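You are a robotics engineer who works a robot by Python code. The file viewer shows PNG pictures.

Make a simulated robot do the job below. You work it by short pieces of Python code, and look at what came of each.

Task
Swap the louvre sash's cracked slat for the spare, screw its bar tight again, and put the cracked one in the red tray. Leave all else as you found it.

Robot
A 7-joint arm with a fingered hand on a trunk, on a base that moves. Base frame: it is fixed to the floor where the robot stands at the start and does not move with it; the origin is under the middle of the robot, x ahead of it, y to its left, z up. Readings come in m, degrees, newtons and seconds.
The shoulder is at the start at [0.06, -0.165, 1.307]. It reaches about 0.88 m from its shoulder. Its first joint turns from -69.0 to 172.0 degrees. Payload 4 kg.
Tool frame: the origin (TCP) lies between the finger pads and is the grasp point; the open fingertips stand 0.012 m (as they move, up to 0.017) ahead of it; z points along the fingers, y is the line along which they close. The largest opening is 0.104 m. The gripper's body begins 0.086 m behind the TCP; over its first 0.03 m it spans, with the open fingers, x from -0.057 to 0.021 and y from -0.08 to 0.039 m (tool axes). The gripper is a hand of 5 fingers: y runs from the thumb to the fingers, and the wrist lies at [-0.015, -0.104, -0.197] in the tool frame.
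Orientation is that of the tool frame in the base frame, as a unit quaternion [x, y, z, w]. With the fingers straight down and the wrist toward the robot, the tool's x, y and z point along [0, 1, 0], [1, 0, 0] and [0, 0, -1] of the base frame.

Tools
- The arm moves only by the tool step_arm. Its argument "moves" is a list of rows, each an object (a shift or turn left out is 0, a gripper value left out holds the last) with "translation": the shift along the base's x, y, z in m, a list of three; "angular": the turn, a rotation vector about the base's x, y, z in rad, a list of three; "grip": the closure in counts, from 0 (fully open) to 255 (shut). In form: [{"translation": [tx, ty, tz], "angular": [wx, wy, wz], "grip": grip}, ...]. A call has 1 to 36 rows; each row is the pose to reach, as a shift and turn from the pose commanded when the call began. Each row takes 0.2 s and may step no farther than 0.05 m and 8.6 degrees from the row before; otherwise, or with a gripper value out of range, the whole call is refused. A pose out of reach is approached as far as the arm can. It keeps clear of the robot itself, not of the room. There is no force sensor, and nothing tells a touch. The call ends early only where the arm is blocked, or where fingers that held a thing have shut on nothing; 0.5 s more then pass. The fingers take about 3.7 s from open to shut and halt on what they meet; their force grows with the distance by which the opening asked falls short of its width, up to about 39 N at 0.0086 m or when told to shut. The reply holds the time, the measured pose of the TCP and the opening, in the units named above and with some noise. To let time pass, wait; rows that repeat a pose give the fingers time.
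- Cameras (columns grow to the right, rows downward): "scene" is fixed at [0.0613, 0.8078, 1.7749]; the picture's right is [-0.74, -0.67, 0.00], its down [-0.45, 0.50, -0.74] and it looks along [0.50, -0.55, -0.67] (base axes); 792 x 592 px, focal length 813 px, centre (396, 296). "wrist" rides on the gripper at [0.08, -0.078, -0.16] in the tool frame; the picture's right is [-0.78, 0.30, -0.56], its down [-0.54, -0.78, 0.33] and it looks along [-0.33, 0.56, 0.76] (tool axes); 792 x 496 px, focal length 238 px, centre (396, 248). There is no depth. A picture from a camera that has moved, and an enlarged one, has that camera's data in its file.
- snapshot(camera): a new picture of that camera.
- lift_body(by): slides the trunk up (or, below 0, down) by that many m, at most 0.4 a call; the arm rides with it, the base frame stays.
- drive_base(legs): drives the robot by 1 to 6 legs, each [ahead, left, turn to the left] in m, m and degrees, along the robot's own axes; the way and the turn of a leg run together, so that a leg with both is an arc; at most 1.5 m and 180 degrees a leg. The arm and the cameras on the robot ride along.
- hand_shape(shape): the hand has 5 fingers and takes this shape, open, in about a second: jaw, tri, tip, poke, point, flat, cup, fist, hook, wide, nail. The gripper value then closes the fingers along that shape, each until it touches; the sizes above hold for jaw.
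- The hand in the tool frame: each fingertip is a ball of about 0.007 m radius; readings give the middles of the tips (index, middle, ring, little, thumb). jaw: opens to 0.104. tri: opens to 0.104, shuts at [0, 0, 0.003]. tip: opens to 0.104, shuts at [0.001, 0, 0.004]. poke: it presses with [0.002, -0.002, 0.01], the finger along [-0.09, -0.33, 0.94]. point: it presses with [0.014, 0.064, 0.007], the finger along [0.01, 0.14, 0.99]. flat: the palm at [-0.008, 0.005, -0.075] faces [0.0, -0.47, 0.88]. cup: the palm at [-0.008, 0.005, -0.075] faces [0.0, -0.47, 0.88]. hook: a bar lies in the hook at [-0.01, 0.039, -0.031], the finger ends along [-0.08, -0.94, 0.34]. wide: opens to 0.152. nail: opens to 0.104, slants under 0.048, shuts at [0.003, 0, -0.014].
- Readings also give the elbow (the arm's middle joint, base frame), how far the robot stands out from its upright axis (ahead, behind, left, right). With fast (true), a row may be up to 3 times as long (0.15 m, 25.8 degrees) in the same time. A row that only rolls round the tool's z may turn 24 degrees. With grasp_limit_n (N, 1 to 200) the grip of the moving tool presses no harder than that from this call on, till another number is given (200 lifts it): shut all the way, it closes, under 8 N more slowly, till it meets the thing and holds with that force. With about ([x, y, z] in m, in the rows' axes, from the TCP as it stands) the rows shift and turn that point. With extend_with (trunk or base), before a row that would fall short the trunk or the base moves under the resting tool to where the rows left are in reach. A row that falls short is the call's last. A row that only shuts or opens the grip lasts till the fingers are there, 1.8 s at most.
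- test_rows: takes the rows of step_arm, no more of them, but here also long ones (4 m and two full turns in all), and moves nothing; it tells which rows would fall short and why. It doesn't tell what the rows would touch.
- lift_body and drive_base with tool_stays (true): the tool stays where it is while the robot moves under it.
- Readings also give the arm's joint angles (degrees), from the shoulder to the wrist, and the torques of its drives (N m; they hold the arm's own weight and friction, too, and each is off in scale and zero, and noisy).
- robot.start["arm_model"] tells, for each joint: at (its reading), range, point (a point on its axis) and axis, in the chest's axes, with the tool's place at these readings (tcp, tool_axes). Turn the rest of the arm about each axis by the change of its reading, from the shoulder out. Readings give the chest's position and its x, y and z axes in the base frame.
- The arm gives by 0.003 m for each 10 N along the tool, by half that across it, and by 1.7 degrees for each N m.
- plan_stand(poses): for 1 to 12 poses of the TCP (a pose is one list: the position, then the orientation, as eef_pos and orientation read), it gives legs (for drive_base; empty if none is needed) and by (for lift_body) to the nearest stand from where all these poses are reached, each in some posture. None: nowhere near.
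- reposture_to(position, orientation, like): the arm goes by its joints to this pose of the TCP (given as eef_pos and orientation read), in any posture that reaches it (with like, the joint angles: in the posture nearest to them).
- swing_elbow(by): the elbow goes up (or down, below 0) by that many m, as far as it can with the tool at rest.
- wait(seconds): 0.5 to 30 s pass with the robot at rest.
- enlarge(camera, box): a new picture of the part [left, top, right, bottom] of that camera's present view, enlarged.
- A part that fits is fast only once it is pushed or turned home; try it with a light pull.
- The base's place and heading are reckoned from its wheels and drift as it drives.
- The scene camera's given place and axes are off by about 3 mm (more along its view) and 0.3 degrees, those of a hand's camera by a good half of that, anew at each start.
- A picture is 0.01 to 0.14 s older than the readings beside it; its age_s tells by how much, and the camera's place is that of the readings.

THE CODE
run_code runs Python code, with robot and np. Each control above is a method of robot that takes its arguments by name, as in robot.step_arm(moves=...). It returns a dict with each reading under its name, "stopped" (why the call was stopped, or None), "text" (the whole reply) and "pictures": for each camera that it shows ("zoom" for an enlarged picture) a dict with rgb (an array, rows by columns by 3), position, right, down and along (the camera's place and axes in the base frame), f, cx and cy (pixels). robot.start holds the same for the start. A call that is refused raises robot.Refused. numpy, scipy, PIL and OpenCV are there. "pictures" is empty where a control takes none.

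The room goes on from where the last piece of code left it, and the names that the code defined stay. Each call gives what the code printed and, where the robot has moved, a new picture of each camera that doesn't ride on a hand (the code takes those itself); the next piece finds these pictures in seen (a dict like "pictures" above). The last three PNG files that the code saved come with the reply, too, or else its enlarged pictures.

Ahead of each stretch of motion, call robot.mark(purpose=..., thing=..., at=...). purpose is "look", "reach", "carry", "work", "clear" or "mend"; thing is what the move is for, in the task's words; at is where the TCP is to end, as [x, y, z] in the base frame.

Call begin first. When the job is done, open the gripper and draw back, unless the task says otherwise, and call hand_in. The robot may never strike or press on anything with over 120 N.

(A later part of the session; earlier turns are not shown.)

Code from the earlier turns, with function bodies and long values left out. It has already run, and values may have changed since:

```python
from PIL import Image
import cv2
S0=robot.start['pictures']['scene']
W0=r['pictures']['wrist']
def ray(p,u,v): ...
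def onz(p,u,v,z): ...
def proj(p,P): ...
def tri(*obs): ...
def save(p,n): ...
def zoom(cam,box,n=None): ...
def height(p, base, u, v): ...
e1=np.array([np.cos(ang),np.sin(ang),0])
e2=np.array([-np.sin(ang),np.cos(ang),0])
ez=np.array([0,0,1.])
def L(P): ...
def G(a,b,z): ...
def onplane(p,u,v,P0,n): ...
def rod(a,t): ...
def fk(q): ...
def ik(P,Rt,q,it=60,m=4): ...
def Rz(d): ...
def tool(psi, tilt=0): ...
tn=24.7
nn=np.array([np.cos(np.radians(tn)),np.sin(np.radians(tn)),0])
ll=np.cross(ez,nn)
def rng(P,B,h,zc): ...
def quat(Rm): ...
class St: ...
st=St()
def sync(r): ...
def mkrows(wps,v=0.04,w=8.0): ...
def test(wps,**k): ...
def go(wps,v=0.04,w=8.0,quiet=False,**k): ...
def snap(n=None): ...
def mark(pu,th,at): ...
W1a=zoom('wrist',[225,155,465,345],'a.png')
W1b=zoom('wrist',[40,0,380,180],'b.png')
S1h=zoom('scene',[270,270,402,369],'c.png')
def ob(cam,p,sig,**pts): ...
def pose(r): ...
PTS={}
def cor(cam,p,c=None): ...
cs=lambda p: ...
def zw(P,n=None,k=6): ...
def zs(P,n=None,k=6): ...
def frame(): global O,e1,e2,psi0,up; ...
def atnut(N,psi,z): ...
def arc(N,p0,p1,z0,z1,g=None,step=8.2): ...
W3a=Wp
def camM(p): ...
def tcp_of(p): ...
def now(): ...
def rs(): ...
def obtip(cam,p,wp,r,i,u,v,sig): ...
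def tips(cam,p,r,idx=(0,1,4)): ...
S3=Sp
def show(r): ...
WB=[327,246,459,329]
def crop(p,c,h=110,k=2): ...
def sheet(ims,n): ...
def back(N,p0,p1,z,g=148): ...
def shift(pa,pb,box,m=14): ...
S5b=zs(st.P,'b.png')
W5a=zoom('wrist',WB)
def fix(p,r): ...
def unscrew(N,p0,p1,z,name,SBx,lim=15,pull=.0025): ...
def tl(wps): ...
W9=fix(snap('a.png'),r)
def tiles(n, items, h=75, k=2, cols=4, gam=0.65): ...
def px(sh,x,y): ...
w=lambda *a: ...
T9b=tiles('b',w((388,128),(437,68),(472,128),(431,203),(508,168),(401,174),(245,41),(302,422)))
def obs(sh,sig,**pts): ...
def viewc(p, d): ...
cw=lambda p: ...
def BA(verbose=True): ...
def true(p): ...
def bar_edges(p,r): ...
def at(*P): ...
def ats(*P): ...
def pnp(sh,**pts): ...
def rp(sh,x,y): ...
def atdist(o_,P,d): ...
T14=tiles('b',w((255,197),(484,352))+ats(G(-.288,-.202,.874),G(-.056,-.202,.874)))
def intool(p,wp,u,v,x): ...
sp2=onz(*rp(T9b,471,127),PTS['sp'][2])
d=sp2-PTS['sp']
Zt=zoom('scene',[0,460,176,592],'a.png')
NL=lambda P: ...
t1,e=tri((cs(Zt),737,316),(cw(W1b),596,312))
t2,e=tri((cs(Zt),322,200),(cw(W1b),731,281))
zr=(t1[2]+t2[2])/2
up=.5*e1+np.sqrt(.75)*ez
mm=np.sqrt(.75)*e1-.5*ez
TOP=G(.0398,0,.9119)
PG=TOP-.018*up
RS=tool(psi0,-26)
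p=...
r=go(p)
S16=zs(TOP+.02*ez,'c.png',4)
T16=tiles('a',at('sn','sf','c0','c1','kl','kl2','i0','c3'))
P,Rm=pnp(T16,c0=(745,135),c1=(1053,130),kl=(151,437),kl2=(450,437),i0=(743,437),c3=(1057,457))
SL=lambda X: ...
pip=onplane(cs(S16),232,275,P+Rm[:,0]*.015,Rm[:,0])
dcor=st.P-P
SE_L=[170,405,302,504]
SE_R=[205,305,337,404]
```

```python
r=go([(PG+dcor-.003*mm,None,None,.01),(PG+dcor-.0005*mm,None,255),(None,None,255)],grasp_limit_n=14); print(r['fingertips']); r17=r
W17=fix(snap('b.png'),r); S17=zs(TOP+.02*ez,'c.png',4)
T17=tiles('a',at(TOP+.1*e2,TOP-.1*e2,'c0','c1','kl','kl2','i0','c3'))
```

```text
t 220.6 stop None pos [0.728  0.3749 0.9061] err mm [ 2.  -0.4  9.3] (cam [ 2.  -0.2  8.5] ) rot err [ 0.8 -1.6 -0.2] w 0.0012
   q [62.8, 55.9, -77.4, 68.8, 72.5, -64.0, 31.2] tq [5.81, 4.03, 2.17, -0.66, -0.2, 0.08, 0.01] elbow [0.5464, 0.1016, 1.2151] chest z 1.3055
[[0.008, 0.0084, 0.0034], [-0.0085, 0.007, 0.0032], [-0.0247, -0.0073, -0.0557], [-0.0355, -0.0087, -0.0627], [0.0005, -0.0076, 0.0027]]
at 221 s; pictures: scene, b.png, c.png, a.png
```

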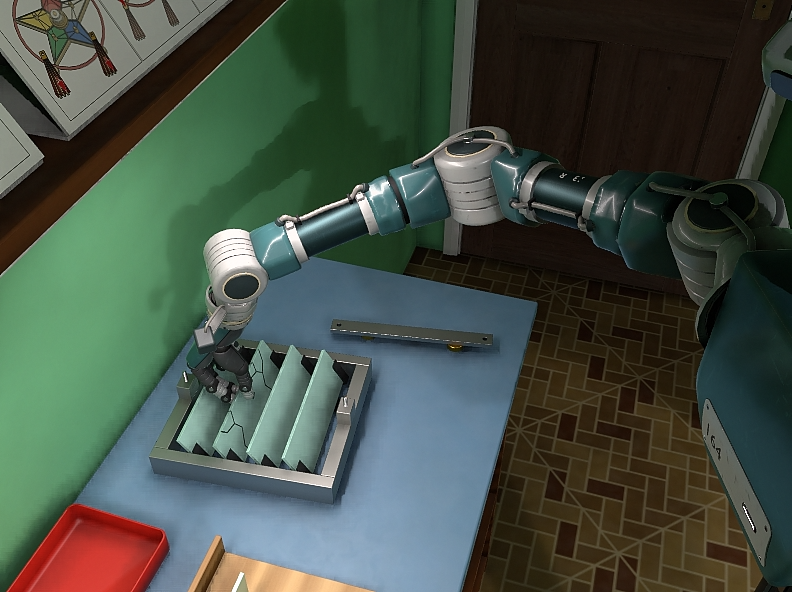

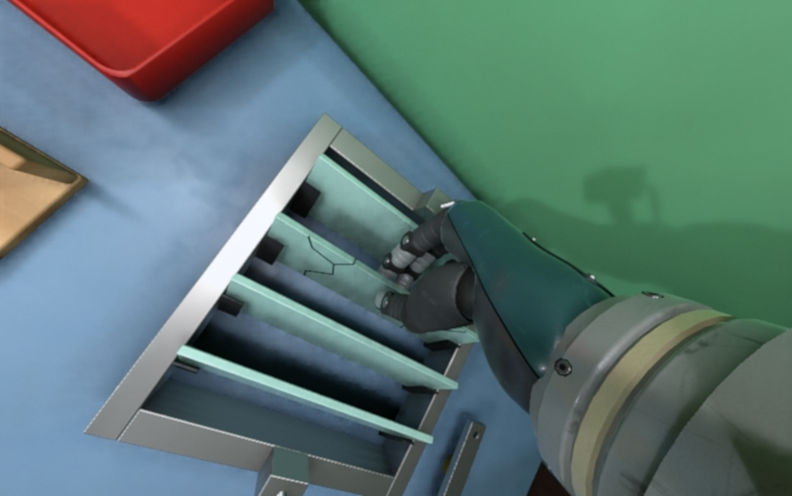

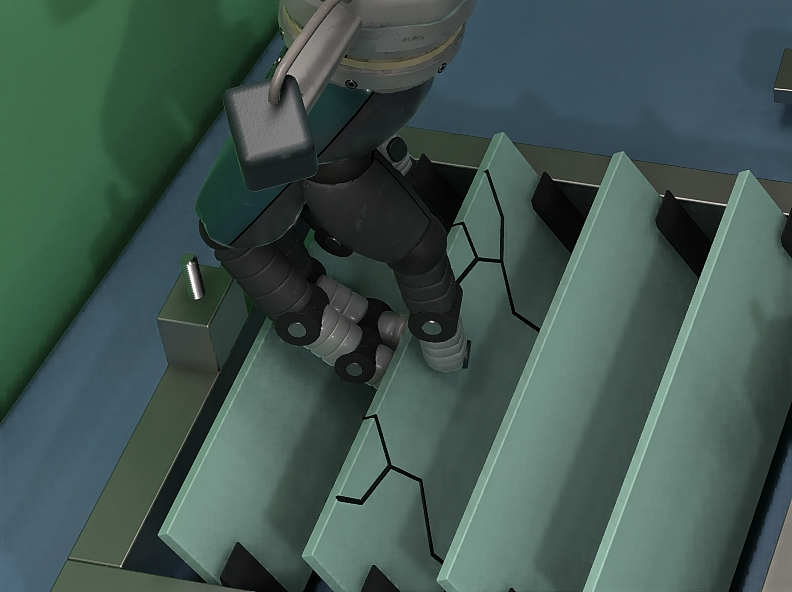

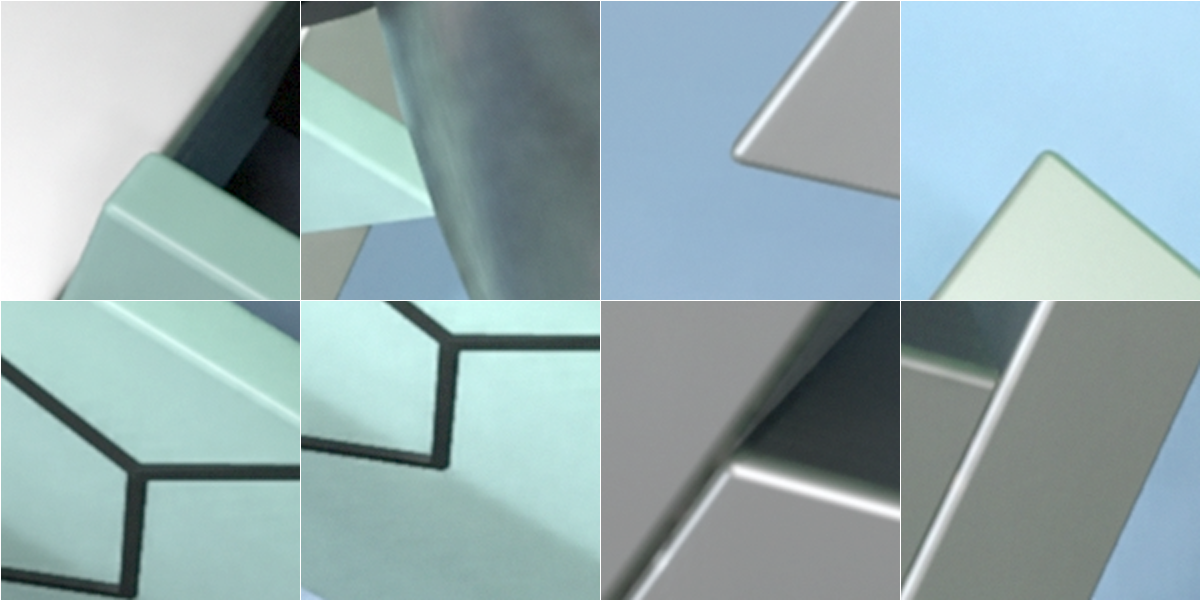

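```python
P,Rm=pnp(T17,c0=(734,158),c1=(1048,151),i0=(732,459)); print(SL(P))
print('middle PIP',intool(S3,W3a,196,220,-.003),intool(S5b,W5a,238,232,-.003),intool(S1h,W1a,96,259,-.003))
mark('carry','cracked slat',PG+.06*up)
r=go([(st.P+.012*up-.001*mm,None,None,.006),(st.P+.058*up-.001*mm,None,None,.008)]); print(r['fingertips']); r18=r
W18=fix(snap('b.png'),r); S18=zs(TOP+.01*ez,'c.png',3)
```

```text
true [0.0344 0.0006 0.9053] cmd [0.0322 0.0021 0.8968] rot vs cmd [ 0.88 -1.54 -0.2 ] res [-0.7  0.2 -0.2  0.1  0.9 -0.3]
[-0.0014  0.0006 -0.0084]
middle PIP [-0.003   0.0447 -0.0302] [-0.003   0.0423 -0.0295] [-0.003   0.0634 -0.04  ]
t 222.8 stop None pos [0.7506 0.3878 0.9492] err mm [ 0.3 -1.7  1.7] (cam [ 0.6 -0.9  1.5] ) rot err [-0.1  0.  -0.2] w 0.0015
   q [68.9, 53.2, -77.3, 63.0, 75.5, -70.6, 26.5] tq [15.93, 4.19, 7.19, 0.9, -0.09, 0.27, 0.03] elbow [0.5537, 0.1216, 1.229] chest z 1.3056
[[0.0093, 0.0074, 0.0037], [-0.0088, 0.0082, 0.0038], [-0.0254, -0.0056, -0.0657], [-0.0374, -0.0061, -0.0716], [0.0003, -0.0073, 0.0029]]
at 223 s; pictures: scene, b.png, c.png
```

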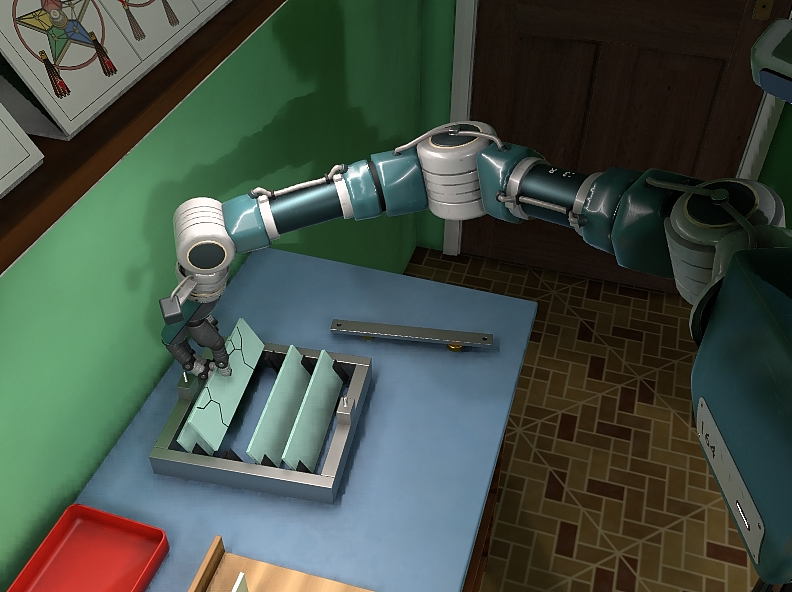

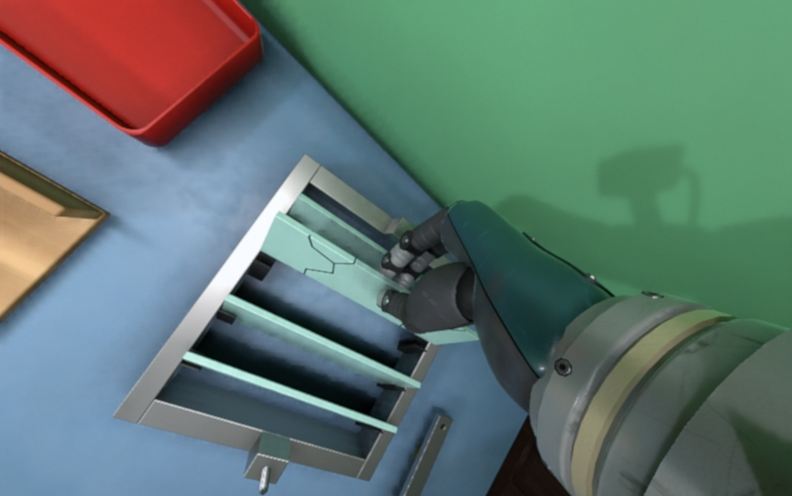

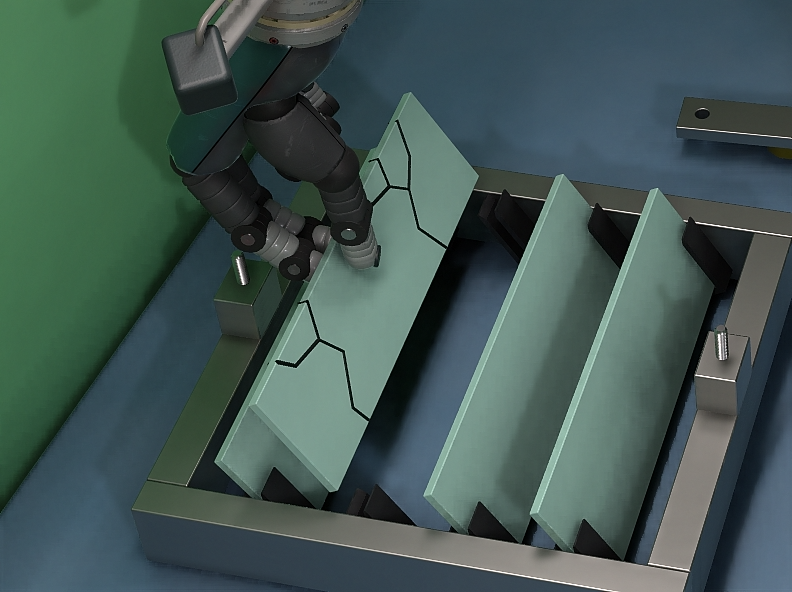

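```python
def full(p,u,v):
    H=p['rgb'].shape[0]; f0=S0['f'] if H==592 else W0['f']
    return ('scene' if H==592 else 'wrist',(396+(u-p['cx'])*f0/p['f'],H/2+(v-p['cy'])*f0/p['f']))
T18=tiles('a',w((279,212),(260,251),(437,345),(476,340))+[full(S18,*q) for q in [(255,407),(334,490),(476,177),(408,95)]]+at('c0','c1','c3','sn'))
T18c=tiles('b',w((261,267),(411,346))+[full(S18,*q) for q in [(372,505),(503,215)]],h=100,k=3,cols=2,gam=.4)
```

```text
at 223 s; pictures: a.png, b.png
```

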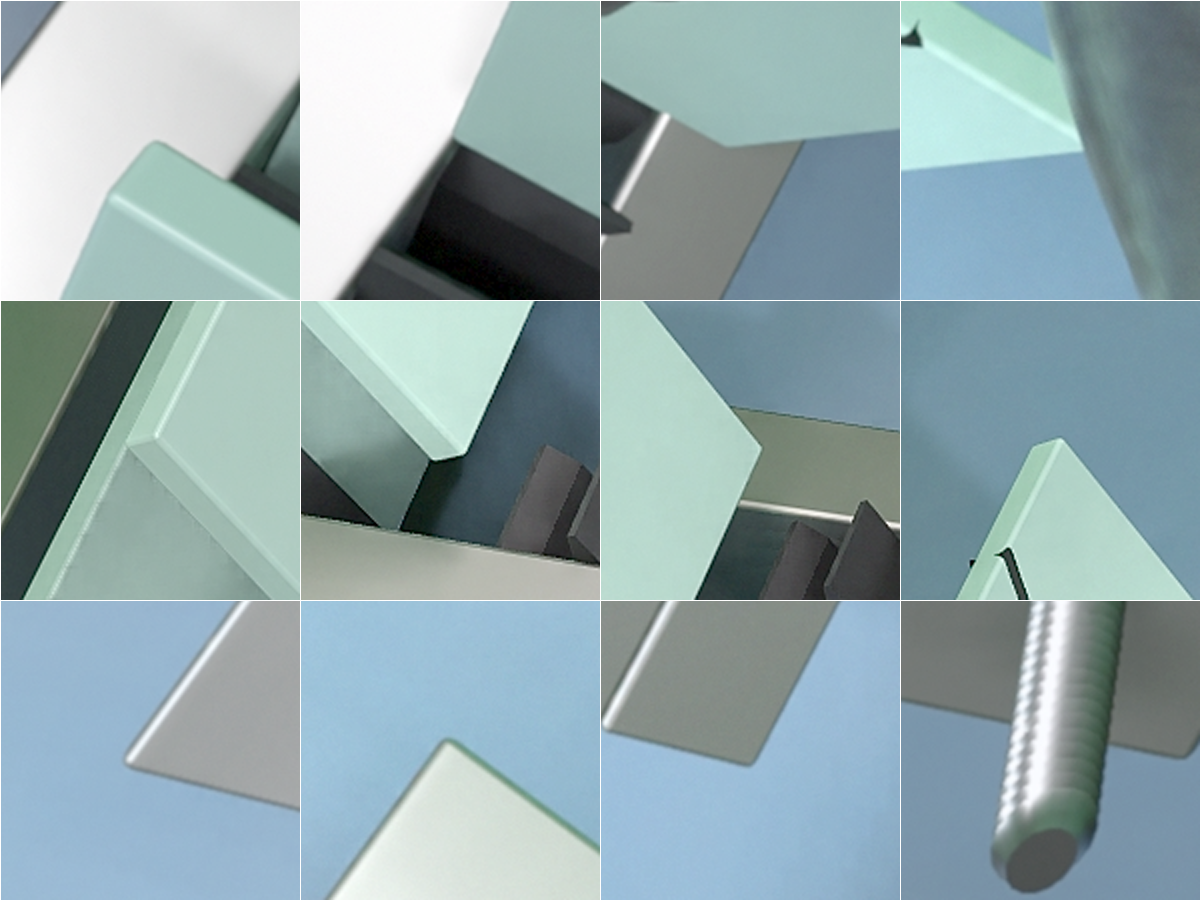

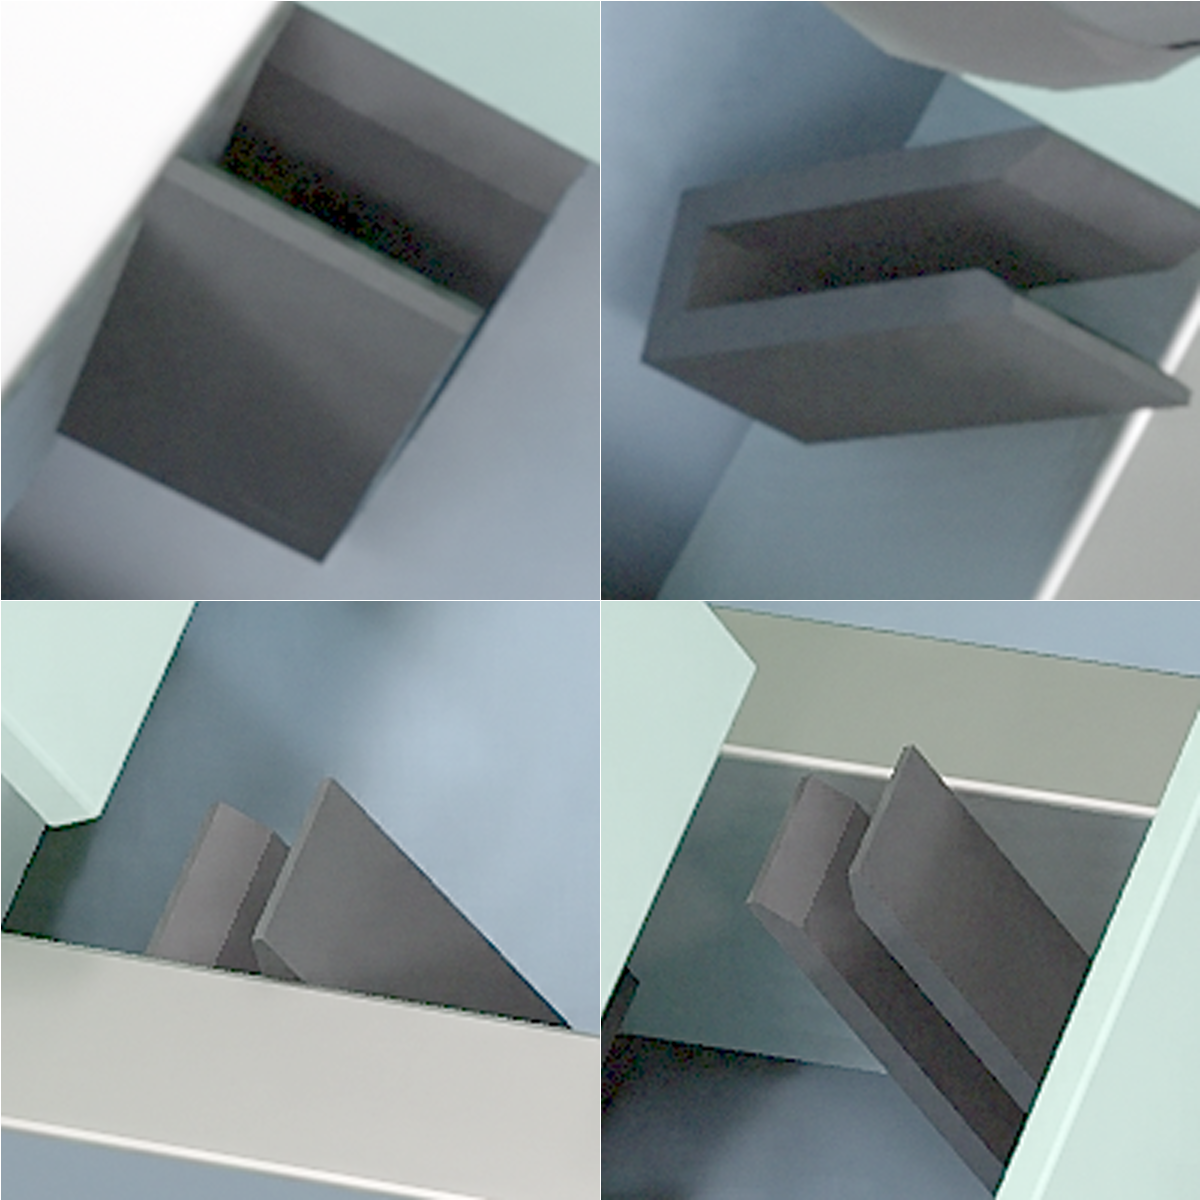

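```python
P,Rm=pnp(T18,c0=(126,763),c1=(448,739),c3=(751,765),sn=(1042,860)); print('tcp',SL(P))
def T2(sh,a,b,n=''):
    X,e=tri(rp(sh,*a),rp(sh,*b)); print(n,np.round(SL(X)*1000,1),e); return X
T2(T18,(110,198),(156,439),'top left front');T2(T18,(453,137),(467,453),'bottom left front');T2(T18,(726,148),(762,448),'bottom right front')
print(SL(onplane(*rp(T18,1061,438),TOP-.1*e2,e2)))
T2(T18c,(465,333),(332,778),'L upper wall outer top');T2(T18c,(550,217),(272,833),'L lower wall chamfer start')
T2(T18c,(1012,315),(862,879),'R upper wall outer top');T2(T18c,(1189,402),(911,745),'R upper wall outer top end');T2(T18c,(998,176),(806,925),'R lower chamfer start');T2(T18c,(982,268),(856,911),'R upper chamfer start')
for q in [(755,902),(749,904)]: print(SL(onplane(*rp(T18c,*q),TOP-.085*e2,e2)))
print(L(onz(*rp(T18c,800,757),.8898)),L(onz(*rp(T18c,300,981),.8903)))
```

```text
true [0.0598 0.0004 0.9479] cmd [0.0603 0.0021 0.9475] rot vs cmd [-0.05 -0.06 -0.15] res [-0.1 -0.6 -0.1  0.4  0.3 -0.5 -0.   0.6]
tcp [-0.0007  0.0004  0.0412]
top left front [-3.  99.8 50.3] [array([ 0.1, -1.3]), array([ 0.8, -0.2])]
bottom left front [ -2.7 100.1  -8.8] [array([-0. , -0.1]), array([ 0.2, -0.1])]
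bottom right front [ -1.4 -98.7  -9.4] [array([-0.4, -0.4]), array([ 0.2, -0.3])]
[-0.0011 -0.1     0.0493]
L upper wall outer top [ -7.   85.9 -23.7] [array([-0. , -0.4]), array([ 0.4, -0.2])]
L lower wall chamfer start [  1.9  86.  -27.8] [array([-0.1, -1. ]), array([ 0.8, -0.4])]
R upper wall outer top [ -7.  -86.4 -24.3] [array([-1.3, -1.4]), array([ 0.6, -1.3])]
R upper wall outer top end [  -7.2 -100.8  -23.2] [array([-0.1, -0.1]), array([ 0.1, -0.1])]
R lower chamfer start [  1.7 -86.2 -27.6] [array([0.6, 0.7]), array([-0.3,  0.6])]
R upper chamfer start [ -4.2 -85.9 -27.2] [array([-0.1, -0.2]), array([ 0.1, -0.2])]
[ 0.003  -0.085  -0.0228]
[ 0.0037 -0.085  -0.0228]
[ 0.0329 -0.1027  0.8898] [0.0196 0.1009 0.8903]
at 223 s; pictures: none, as the robot has not moved
```

```python
TN=lambda n_,l_,z:n_*nn+l_*ll+z*ez
print(NL(st.P))
for q in [(262,40),(140,136),(0,42),(228,0)]: print(NL(onz(cw(W18),*q,.885)))
lt=.384
p=[(st.P+.015*ez+.005*up,None,None,.012),(TN(.855,.08,.985),tool(psi0-1,-21),None,.025),(TN(.895,.30,.98),tool(tn+1,10),None,.035),(TN(.915,lt-.01,.955),tool(tn,19),None,.03),(TN(.922,lt,.93),tool(tn,20),None,.02),(TN(.923,lt,.911),None,None,.01)]
rows,_=mkrows(p+[(TN(.923,lt,.9),None),(TN(.905,lt,.868),tool(tn,15)),(TN(.885,lt,.868),tool(tn,10))]); t=robot.test_rows(moves=rows)['text']; print(t)
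assert t.startswith('every')
mark('carry','cracked slat',TN(.923,lt,.901))
r=go(p); print(r['fingertips']); r19=r
W19=fix(snap('b.png'),r); S19=zoom('scene',[0,394,264,592],'c.png')
```

```text
[0.8444 0.0403 0.9475]
[0.9506 0.2467 0.885 ]
[0.8248 0.2523 0.885 ]
[0.8216 0.3346 0.885 ]
[0.9546 0.2809 0.885 ]
every row is in reach
fingertips at the last pose, as now bent (base frame): [[0.648, 0.729, 0.866], [0.655, 0.712, 0.867], [0.639, 0.688, 0.933], [0.642, 0.676, 0.937], [0.638, 0.714, 0.864]]
t 227.0 stop None pos [0.6791 0.7345 0.9109] err mm [ 1.  -0.1 -0.1] (cam [ 1.4 -0.8  1. ] ) rot err [-0.1  0.3 -0.1] w 0.0023
   q [65.8, 9.2, -86.2, 41.1, 12.6, -51.6, 87.2] tq [21.27, -0.57, 5.01, 1.4, -0.94, 0.04, 0.03] elbow [0.4575, 0.3553, 1.1673] chest z 1.3051
[[0.0093, 0.0074, 0.0037], [-0.0071, 0.0075, 0.0023], [-0.0246, -0.0034, -0.0644], [-0.0374, -0.0061, -0.0716], [0.0003, -0.0073, 0.0029]]
at 227 s; pictures: scene, b.png, c.png
```

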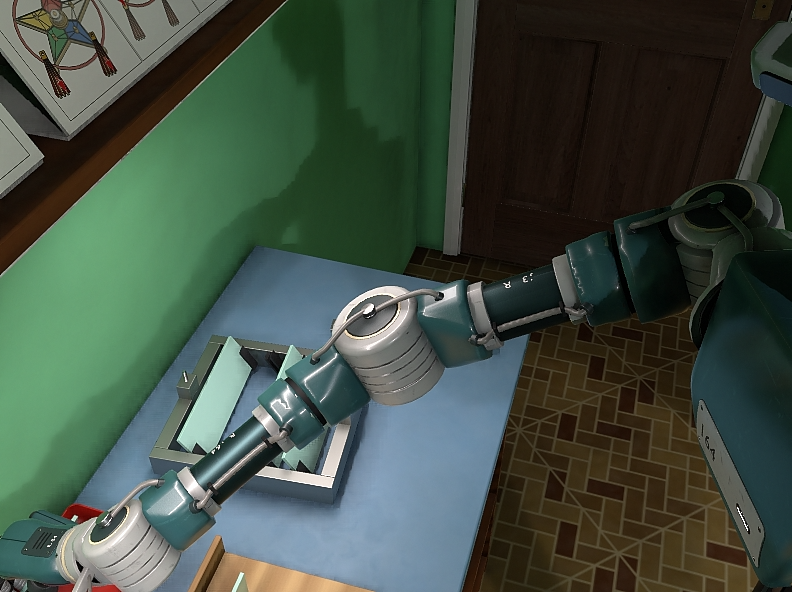

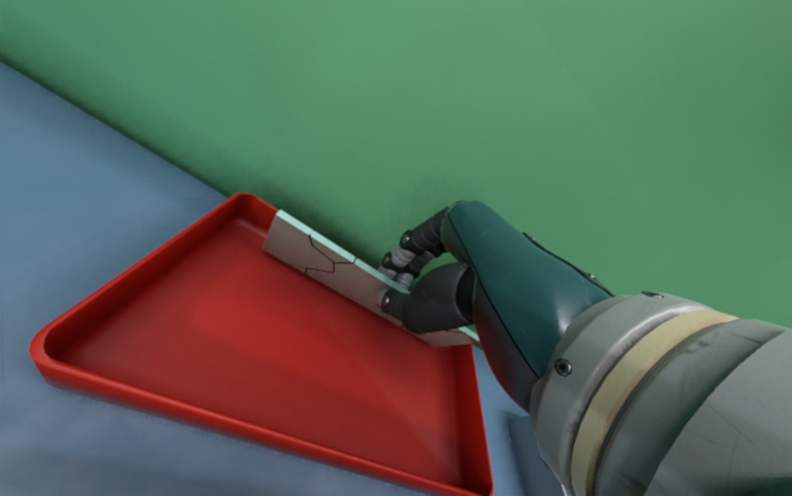

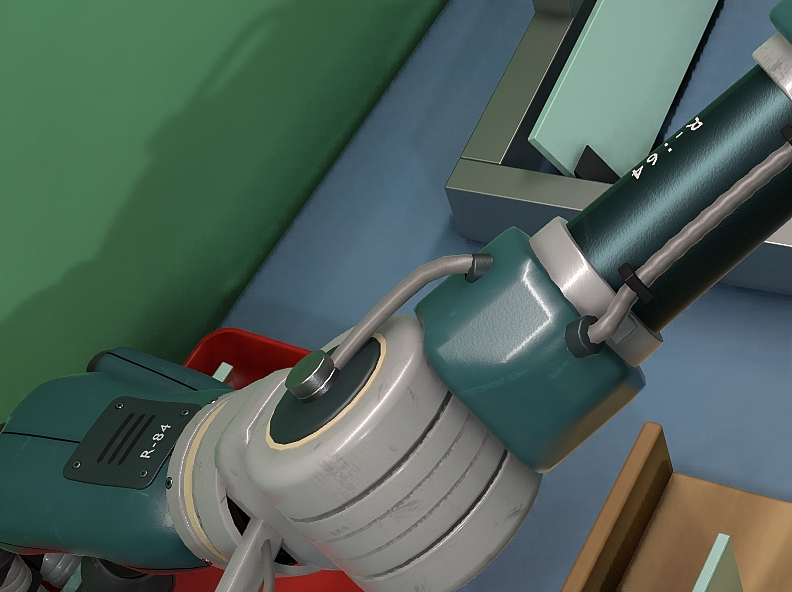

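```python
for a,b in [((cw(W19),243,194),rp(T9b,165,455)),((cw(W19),33,348),rp(T9b,752,133)),((cw(W19),239,222),(cw(W9),410+527/6,110+387/6))]:
    X,e=tri(a,b);print(NL(X),e)
for q in [(150,390),(400,470),(483,430),(130,272)]: print(NL(onz(cw(W19),*q,.885)))
print([NL(onz(cw(W19),*q,.85)) for q in [(0,59),(225,194)]])
P,Rm=true(W18); P2,R2=pose(r19)
for s in (1,-1): print(NL(P2+R2@Rm.T@(TOP+s*.1*e2-.0095*up)))
```

```text
[0.96   0.5171 0.8839] [array([ 0.5, -0.7]), array([-1.9, -0.1])]
[0.8276 0.5185 0.8833] [array([-3.3,  2.3]), array([1.8, 1.6])]
[0.955  0.5105 0.8579] [array([ 0.2, -0.3]), array([-0.1, -0. ])]
[0.8261 0.4777 0.885 ]
[0.8235 0.3412 0.885 ]
[0.8635 0.2528 0.885 ]
[0.8673 0.5192 0.885 ]
[array([0.9829, 0.6942, 0.85  ]), array([0.9826, 0.5382, 0.85  ])]
[0.8501 0.4389 2.1283]
[0.8503 0.2389 2.1283]
at 227 s; pictures: none, as the robot has not moved
```

```python
r=go([(TN(.9225,lt,.9015),None,None,.004)]); Wa=snap()
r=go([(None,None,208),(TN(.9205,lt,.897),None,200),(TN(.917,lt,.892),None,190),(TN(.9106,lt,.8804),tool(tn,17),180,.005),(TN(.902,lt,.8738),tool(tn,13),None,.004)]); Wb=snap()
mark('clear','cracked slat',TN(.8866,lt,.873))
r=go([(TN(.886,lt,.873),tool(tn,10),None,.004)]); Wc=snap('b.png')
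Image.fromarray(np.hstack([x['rgb'][170:420,180:520] for x in (Wa,Wb,Wc)])).resize((1530,375)).save('a.png')
```

```text
t 228.5 stop None pos [0.6798 0.7343 0.9023] err mm [ 2.2 -0.   0.8] (cam [ 0.9 -2.3  2.1] ) rot err [-0.1  0.3 -0.1] w 0.0029
   q [65.1, 8.4, -86.2, 39.3, 11.8, -50.4, 87.8] tq [18.57, 0.09, 4.34, 1.06, -0.8, 0.0, 0.0] elbow [0.455, 0.3558, 1.1625] chest z 1.3062
t 231.6 stop None pos [0.659  0.7239 0.8729] err mm [-0.  -1.9 -0.9] (cam [ 0.9 -2.6  0.6] ) rot err [-0.   0.3  0. ] w 0.0288
   q [64.3, 7.8, -86.5, 38.1, 19.8, -50.1, 83.0] tq [19.27, -1.48, 4.35, 0.86, -0.63, 0.18, -0.04] elbow [0.4505, 0.3552, 1.1587] chest z 1.3052
t 233.9 stop None pos [0.645  0.7173 0.874 ] err mm [ 0.5 -1.8  1. ] (cam [-0.2 -0.8  1.6] ) rot err [ 0.  -0.3 -0.1] w 0.0288
   q [64.1, 9.7, -85.5, 43.2, 21.9, -53.7, 81.7] tq [18.61, -1.27, 4.64, 1.53, -0.79, 0.15, 0.05] elbow [0.4604, 0.3483, 1.1563] chest z 1.3052
at 234 s; pictures: scene, b.png, a.png
```

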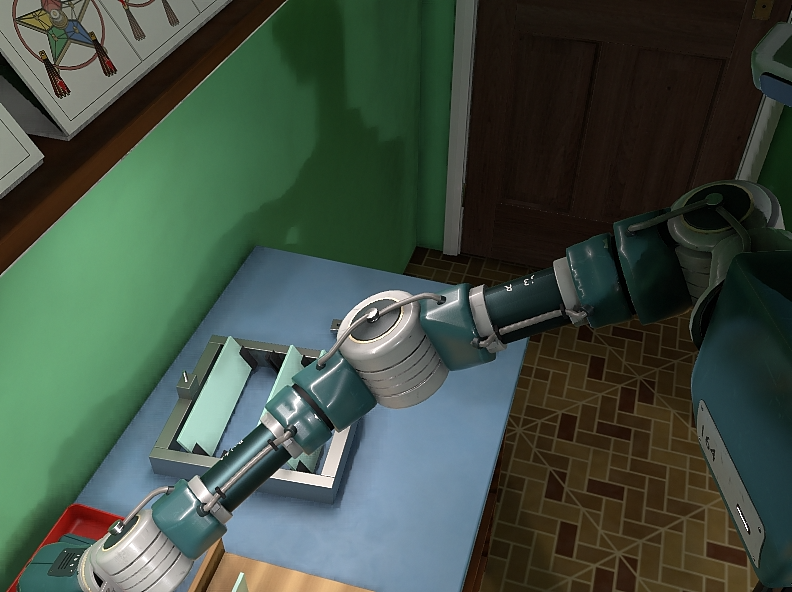

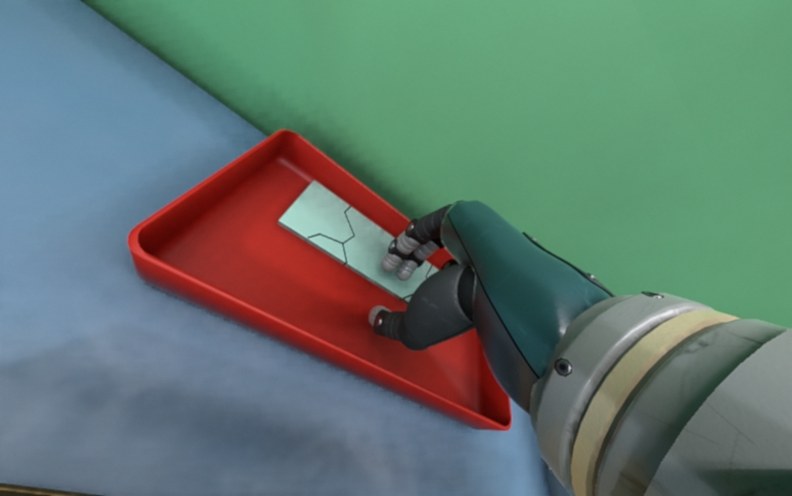

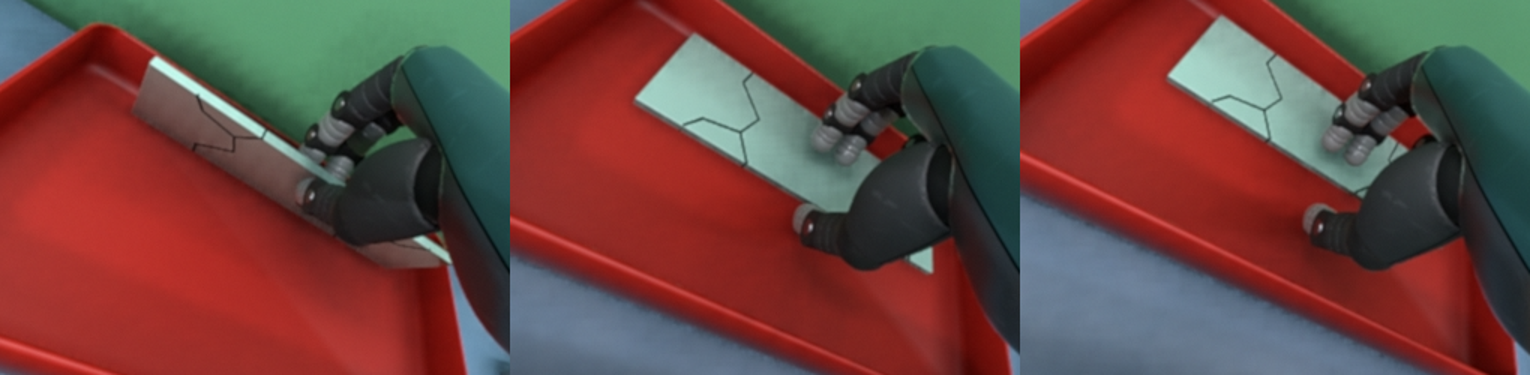

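```python
SPM=(PTS['sp']+sp2)/2; RSP=tool(25.9,6)
p=[(TN(.885,lt,.92),tool(tn,9),190,.024),(TN(.84,lt+.002,.965),tool(25,8),205,.035),(SPM+.025*nn+.048*ez,RSP,212),(SPM+.022*ez,None,None,.02)]
rows,_=mkrows(p+[(SPM-.006*ez,None)]); t=robot.test_rows(moves=rows)['text']; print(t)
assert t.startswith('every')
mark('reach','spare slat',SPM-.006*ez)
r=go(p); r20=r
W20=fix(snap('b.png'),r)
T20=tiles('a',at('sp',sp2,'spb','rk')+ats('sp'))
```

```text
every row is in reach
fingertips at the last pose, as now bent (base frame): [[0.484, 0.663, 0.912], [0.492, 0.647, 0.912], [0.467, 0.617, 0.968], [0.47, 0.605, 0.974], [0.447, 0.635, 0.909]]
t 236.5 stop None pos [0.4656 0.6451 0.9426] err mm [-2.  -1.9  1.1] (cam [-1.  -1.3  1.3] ) rot err [-0.2 -0.  -0.3] w 0.017
   q [63.5, 21.6, -86.6, 94.6, 21.9, -89.5, 95.8] tq [15.66, -1.03, 7.13, 2.12, -0.79, 0.05, -0.04] elbow [0.5009, 0.2892, 1.1639] chest z 1.3044
at 236 s; pictures: scene, b.png, a.png
```

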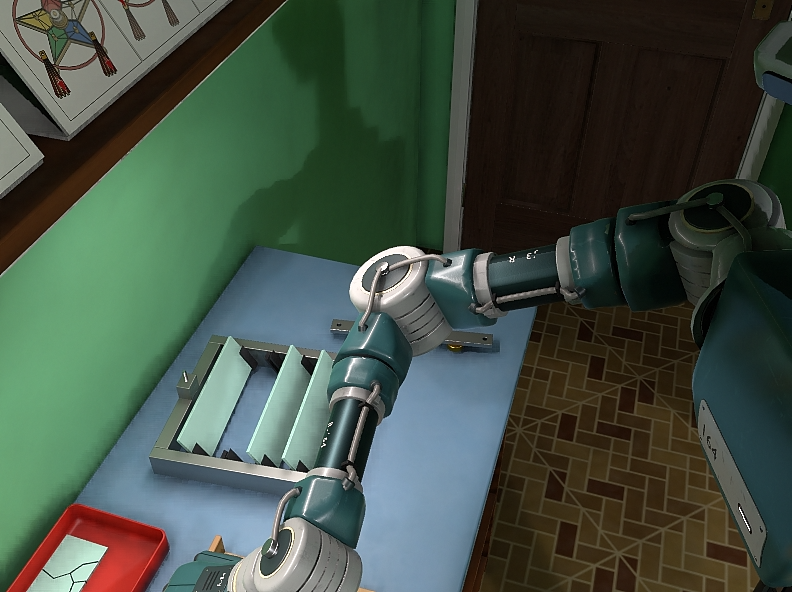

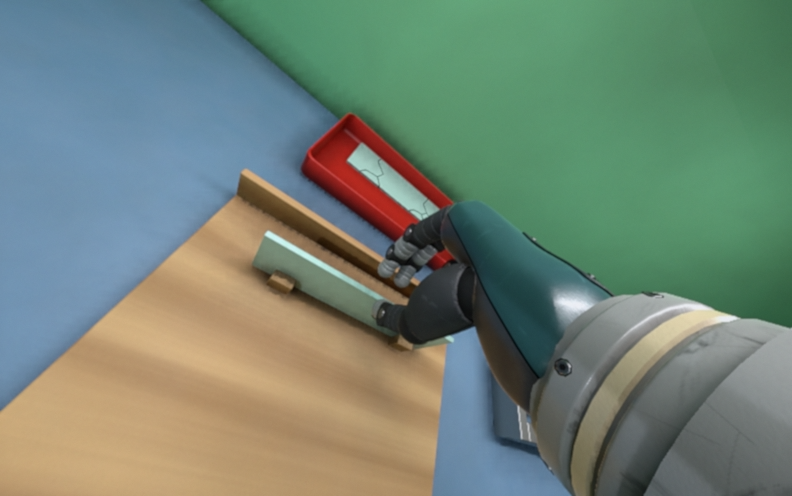

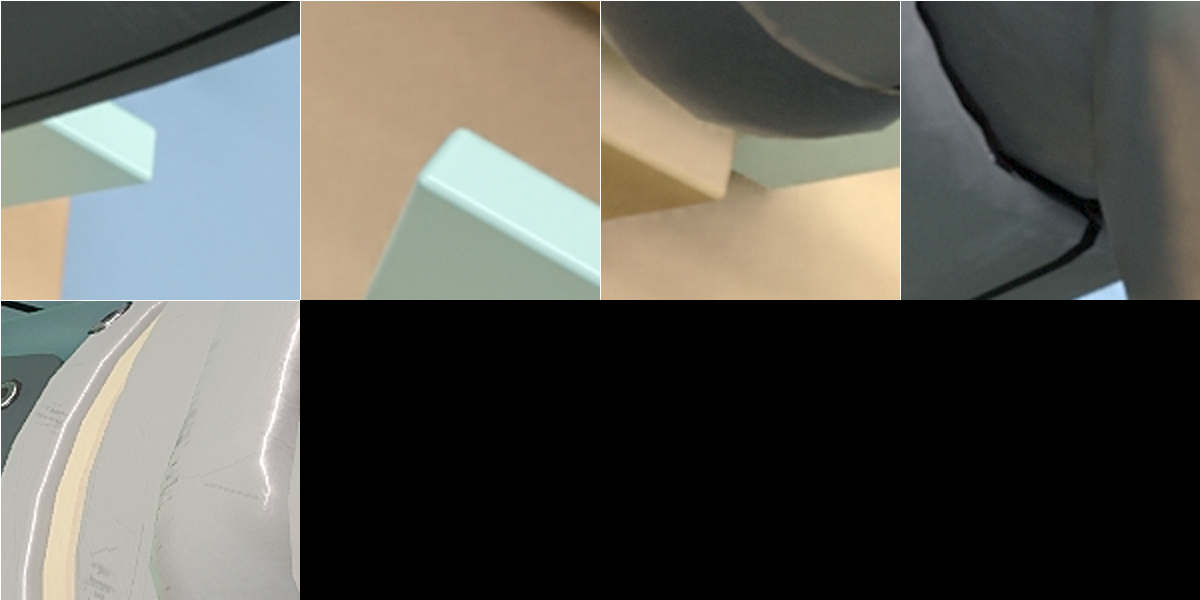

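```python
A=onz(*rp(T20,154,154),.9195);B=onz(*rp(T20,438,152),.9195); M=(A+B)/2; print(np.linalg.norm(B-A),(M-SPM)*1000,np.degrees(np.arctan2(*(B-A)[[1,0]]))-90)
dc=st.P-tcp_of(W20)[0]; print(dc)
r=go([(M+dc-.006*ez-.0003*nn,None,216,.01),(None,None,255),(None,None,255)],grasp_limit_n=16); print(r['fingertips'])
Wa=snap()
assert 0.0005<r['gripper_width']<0.006
PI=TOP-.0012*mm+.042*up
p=[(st.P+.024*ez,None,None,.008),(st.P+.07*ez,None,None,.024),(TN(.73,.28,1.0),tool(27,-3),None,.03),(TN(.82,.09,.995),tool(psi0,-20),None,.035),(PI+dcor+.025*ez,tool(psi0,-25),None,.025),(PI+dcor,None,None,.01)]
rows,_=mkrows(p); t=robot.test_rows(moves=rows)['text']; print(t)
assert t.startswith('every')
mark('carry','spare slat',TOP-.006*up)
r=go(p); print(r['fingertips']); r21=r
W21=fix(snap('b.png'),r); S21=zs(TOP+.01*ez,'c.png',3)
def SP(m,b,u): return TOP+m*mm+b*e2+u*up
def slat_tiles(u0,n='a'):
    c=[SP(-.003,.1,u0),SP(-.003,.1,u0-.06),SP(-.003,-.1,u0-.06),SP(-.003,-.1,u0)]
    return tiles(n,at(*c)+ats(*c)+at('c0','c1','c3','sn'))
T21=slat_tiles(.048)
```

```text
0.20035837706878182 [-0.3552 -0.0524  0.0384] 26.025509175922167
[ 0.0015  0.0016 -0.0012]
t 239.0 stop None pos [0.4682 0.6466 0.9116] err mm [-0.2 -1.8 -0.7] (cam [ 0.7 -0.9  0.8] ) rot err [-0.3  0.  -0.3] w 0.0
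   q [61.9, 20.7, -88.7, 91.1, 20.3, -86.1, 97.2] tq [15.88, -1.15, 7.12, 2.34, -1.03, -0.05, 0.01] elbow [0.493, 0.2922, 1.1537] chest z 1.305
[[0.0088, 0.0071, 0.004], [-0.0077, 0.007, 0.0037], [-0.0261, -0.0068, -0.0617], [-0.0359, -0.0067, -0.069], [-0.0001, -0.0074, 0.0027]]
Traceback (most recent call last):
  File "code54", line 5, in <module>
    assert 0.0005<r['gripper_width']<0.006
           ^^^^^^^^^^^^^^^^^^^^^^^^^^^^^^^
AssertionError
at 239 s; pictures: scene
```

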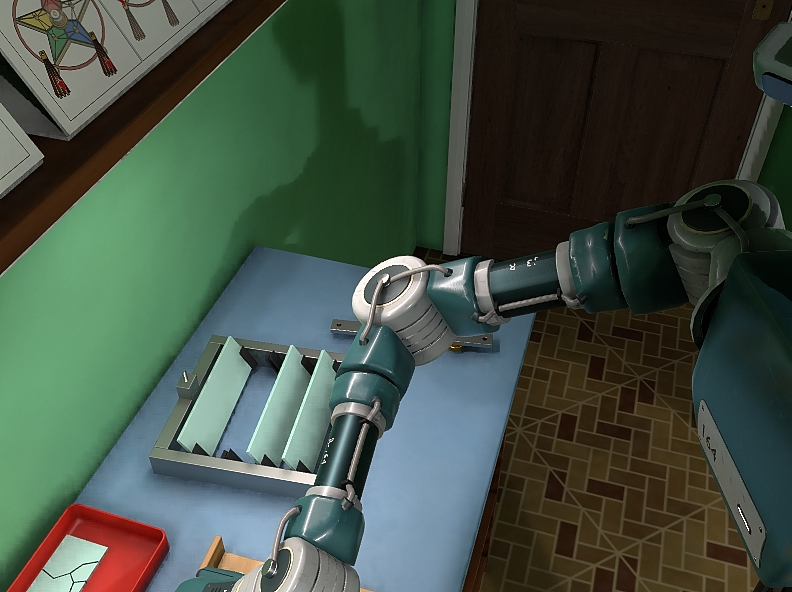

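```python
zoom('wrist',[240,190,504,355],'a.png');zoom('wrist',WB,'b.png');
Image.fromarray(cv2.resize(W18['rgb'][190:355,240:504],None,fx=3,fy=3,interpolation=cv2.INTER_CUBIC)).save('c.png')
```

```text
at 239 s; pictures: a.png, b.png, c.png
```

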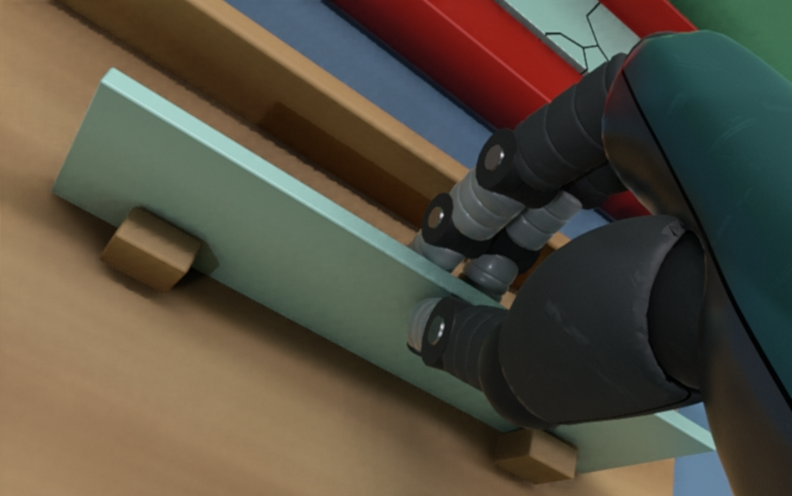

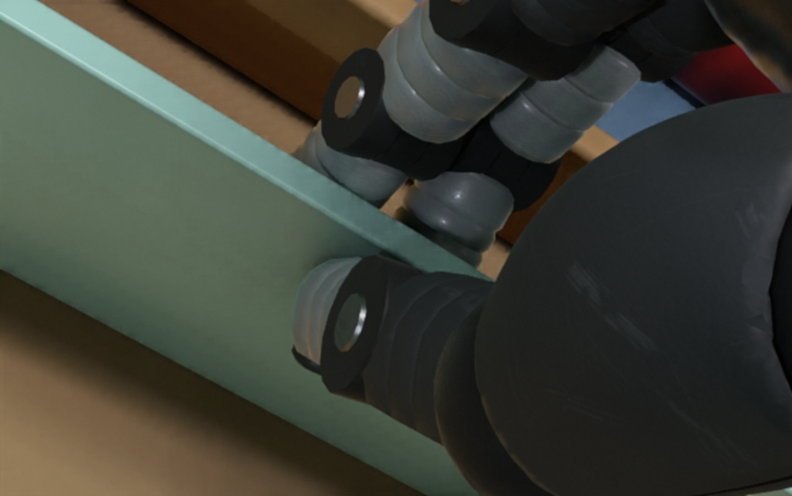

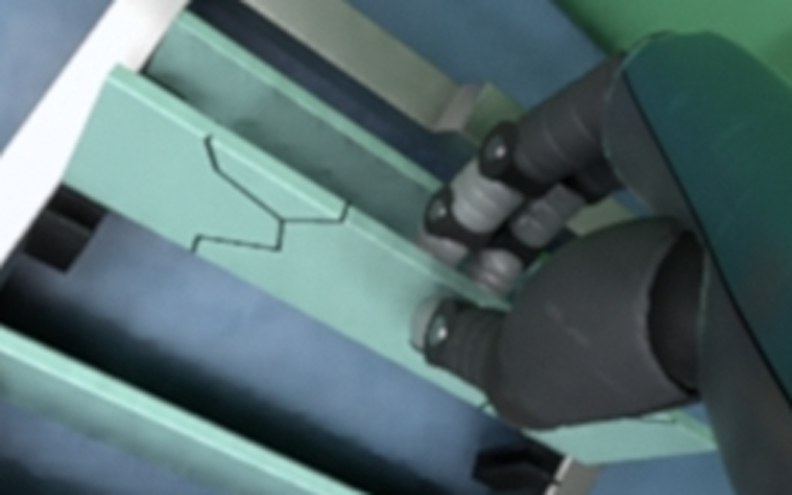

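```python
PI=TOP-.0012*mm+.044*up
P0=st.P.copy()
p=[(P0+.07*ez,None,None,.024),(TN(.73,.28,1.0),tool(27,-3),None,.03),(TN(.82,.09,.995),tool(psi0,-20),None,.035),(PI+dcor+.025*ez,tool(psi0,-25),None,.025),(PI+dcor,None,None,.01)]
rows,_=mkrows(p); t=robot.test_rows(moves=rows)['text']; print(t)
assert t.startswith('every')
mark('carry','spare slat',TOP-.006*up)
r=go([(P0+.026*ez,None,None,.007)]); Wb=snap()
dd=np.abs(Wa['rgb'][218:235,280:292].astype(float).mean((0,1))-Wb['rgb'][218:235,280:292].astype(float).mean((0,1))); c=Wb['rgb'][218:226,280:286].astype(float).mean((0,1)); print(dd,c)
assert c[1]>c[0]
r=go(p); print(r['fingertips']); r21=r
W21=fix(snap('b.png'),r); S21=zs(TOP+.01*ez,'c.png',3)
def SP(m,b,u): return TOP+m*mm+b*e2+u*up
def slat_tiles(u0,n='a'):
    c=[SP(-.003,.1,u0),SP(-.003,.1,u0-.06),SP(-.003,-.1,u0-.06),SP(-.003,-.1,u0)]
    return tiles(n,at(*c)+ats(*c)+at('c0','c1','c3','sn'))
T21=slat_tiles(.05)
```

```text
every row is in reach
fingertips at the last pose, as now bent (base frame): [[0.752, 0.399, 0.945], [0.76, 0.384, 0.945], [0.783, 0.378, 1.011], [0.79, 0.369, 1.016], [0.745, 0.385, 0.952]]
t 240.3 stop None pos [0.4678 0.6469 0.9392] err mm [-0.6 -1.5  0.9] (cam [-1.  -1.   1.4] ) rot err [-0.3  0.  -0.3] w 0.0
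   q [63.6, 21.3, -86.9, 93.8, 22.0, -88.9, 95.7] tq [16.54, -1.29, 7.58, 2.18, -0.96, 0.02, 0.0] elbow [0.5004, 0.2888, 1.1628] chest z 1.305
[4.75   9.098  4.1618] [194.7292 225.7083 225.2917]
t 244.5 stop None pos [0.7523 0.3894 0.9514] err mm [ 0.  -1.2  0.5] (cam [-0.2 -1.6  1.2] ) rot err [-0.2 -0.1 -0.1] w 0.0
   q [66.5, 53.3, -72.7, 64.2, 72.4, -71.8, 27.0] tq [15.37, 5.07, 7.15, 1.21, -0.15, 0.38, 0.02] elbow [0.5517, 0.1219, 1.2241] chest z 1.3066
[[0.007, 0.0072, 0.0036], [-0.0077, 0.007, 0.0037], [-0.0256, -0.0045, -0.0659], [-0.0374, -0.005, -0.0711], [0.0012, -0.0069, 0.0034]]
at 245 s; pictures: scene, b.png, c.png, a.png
```

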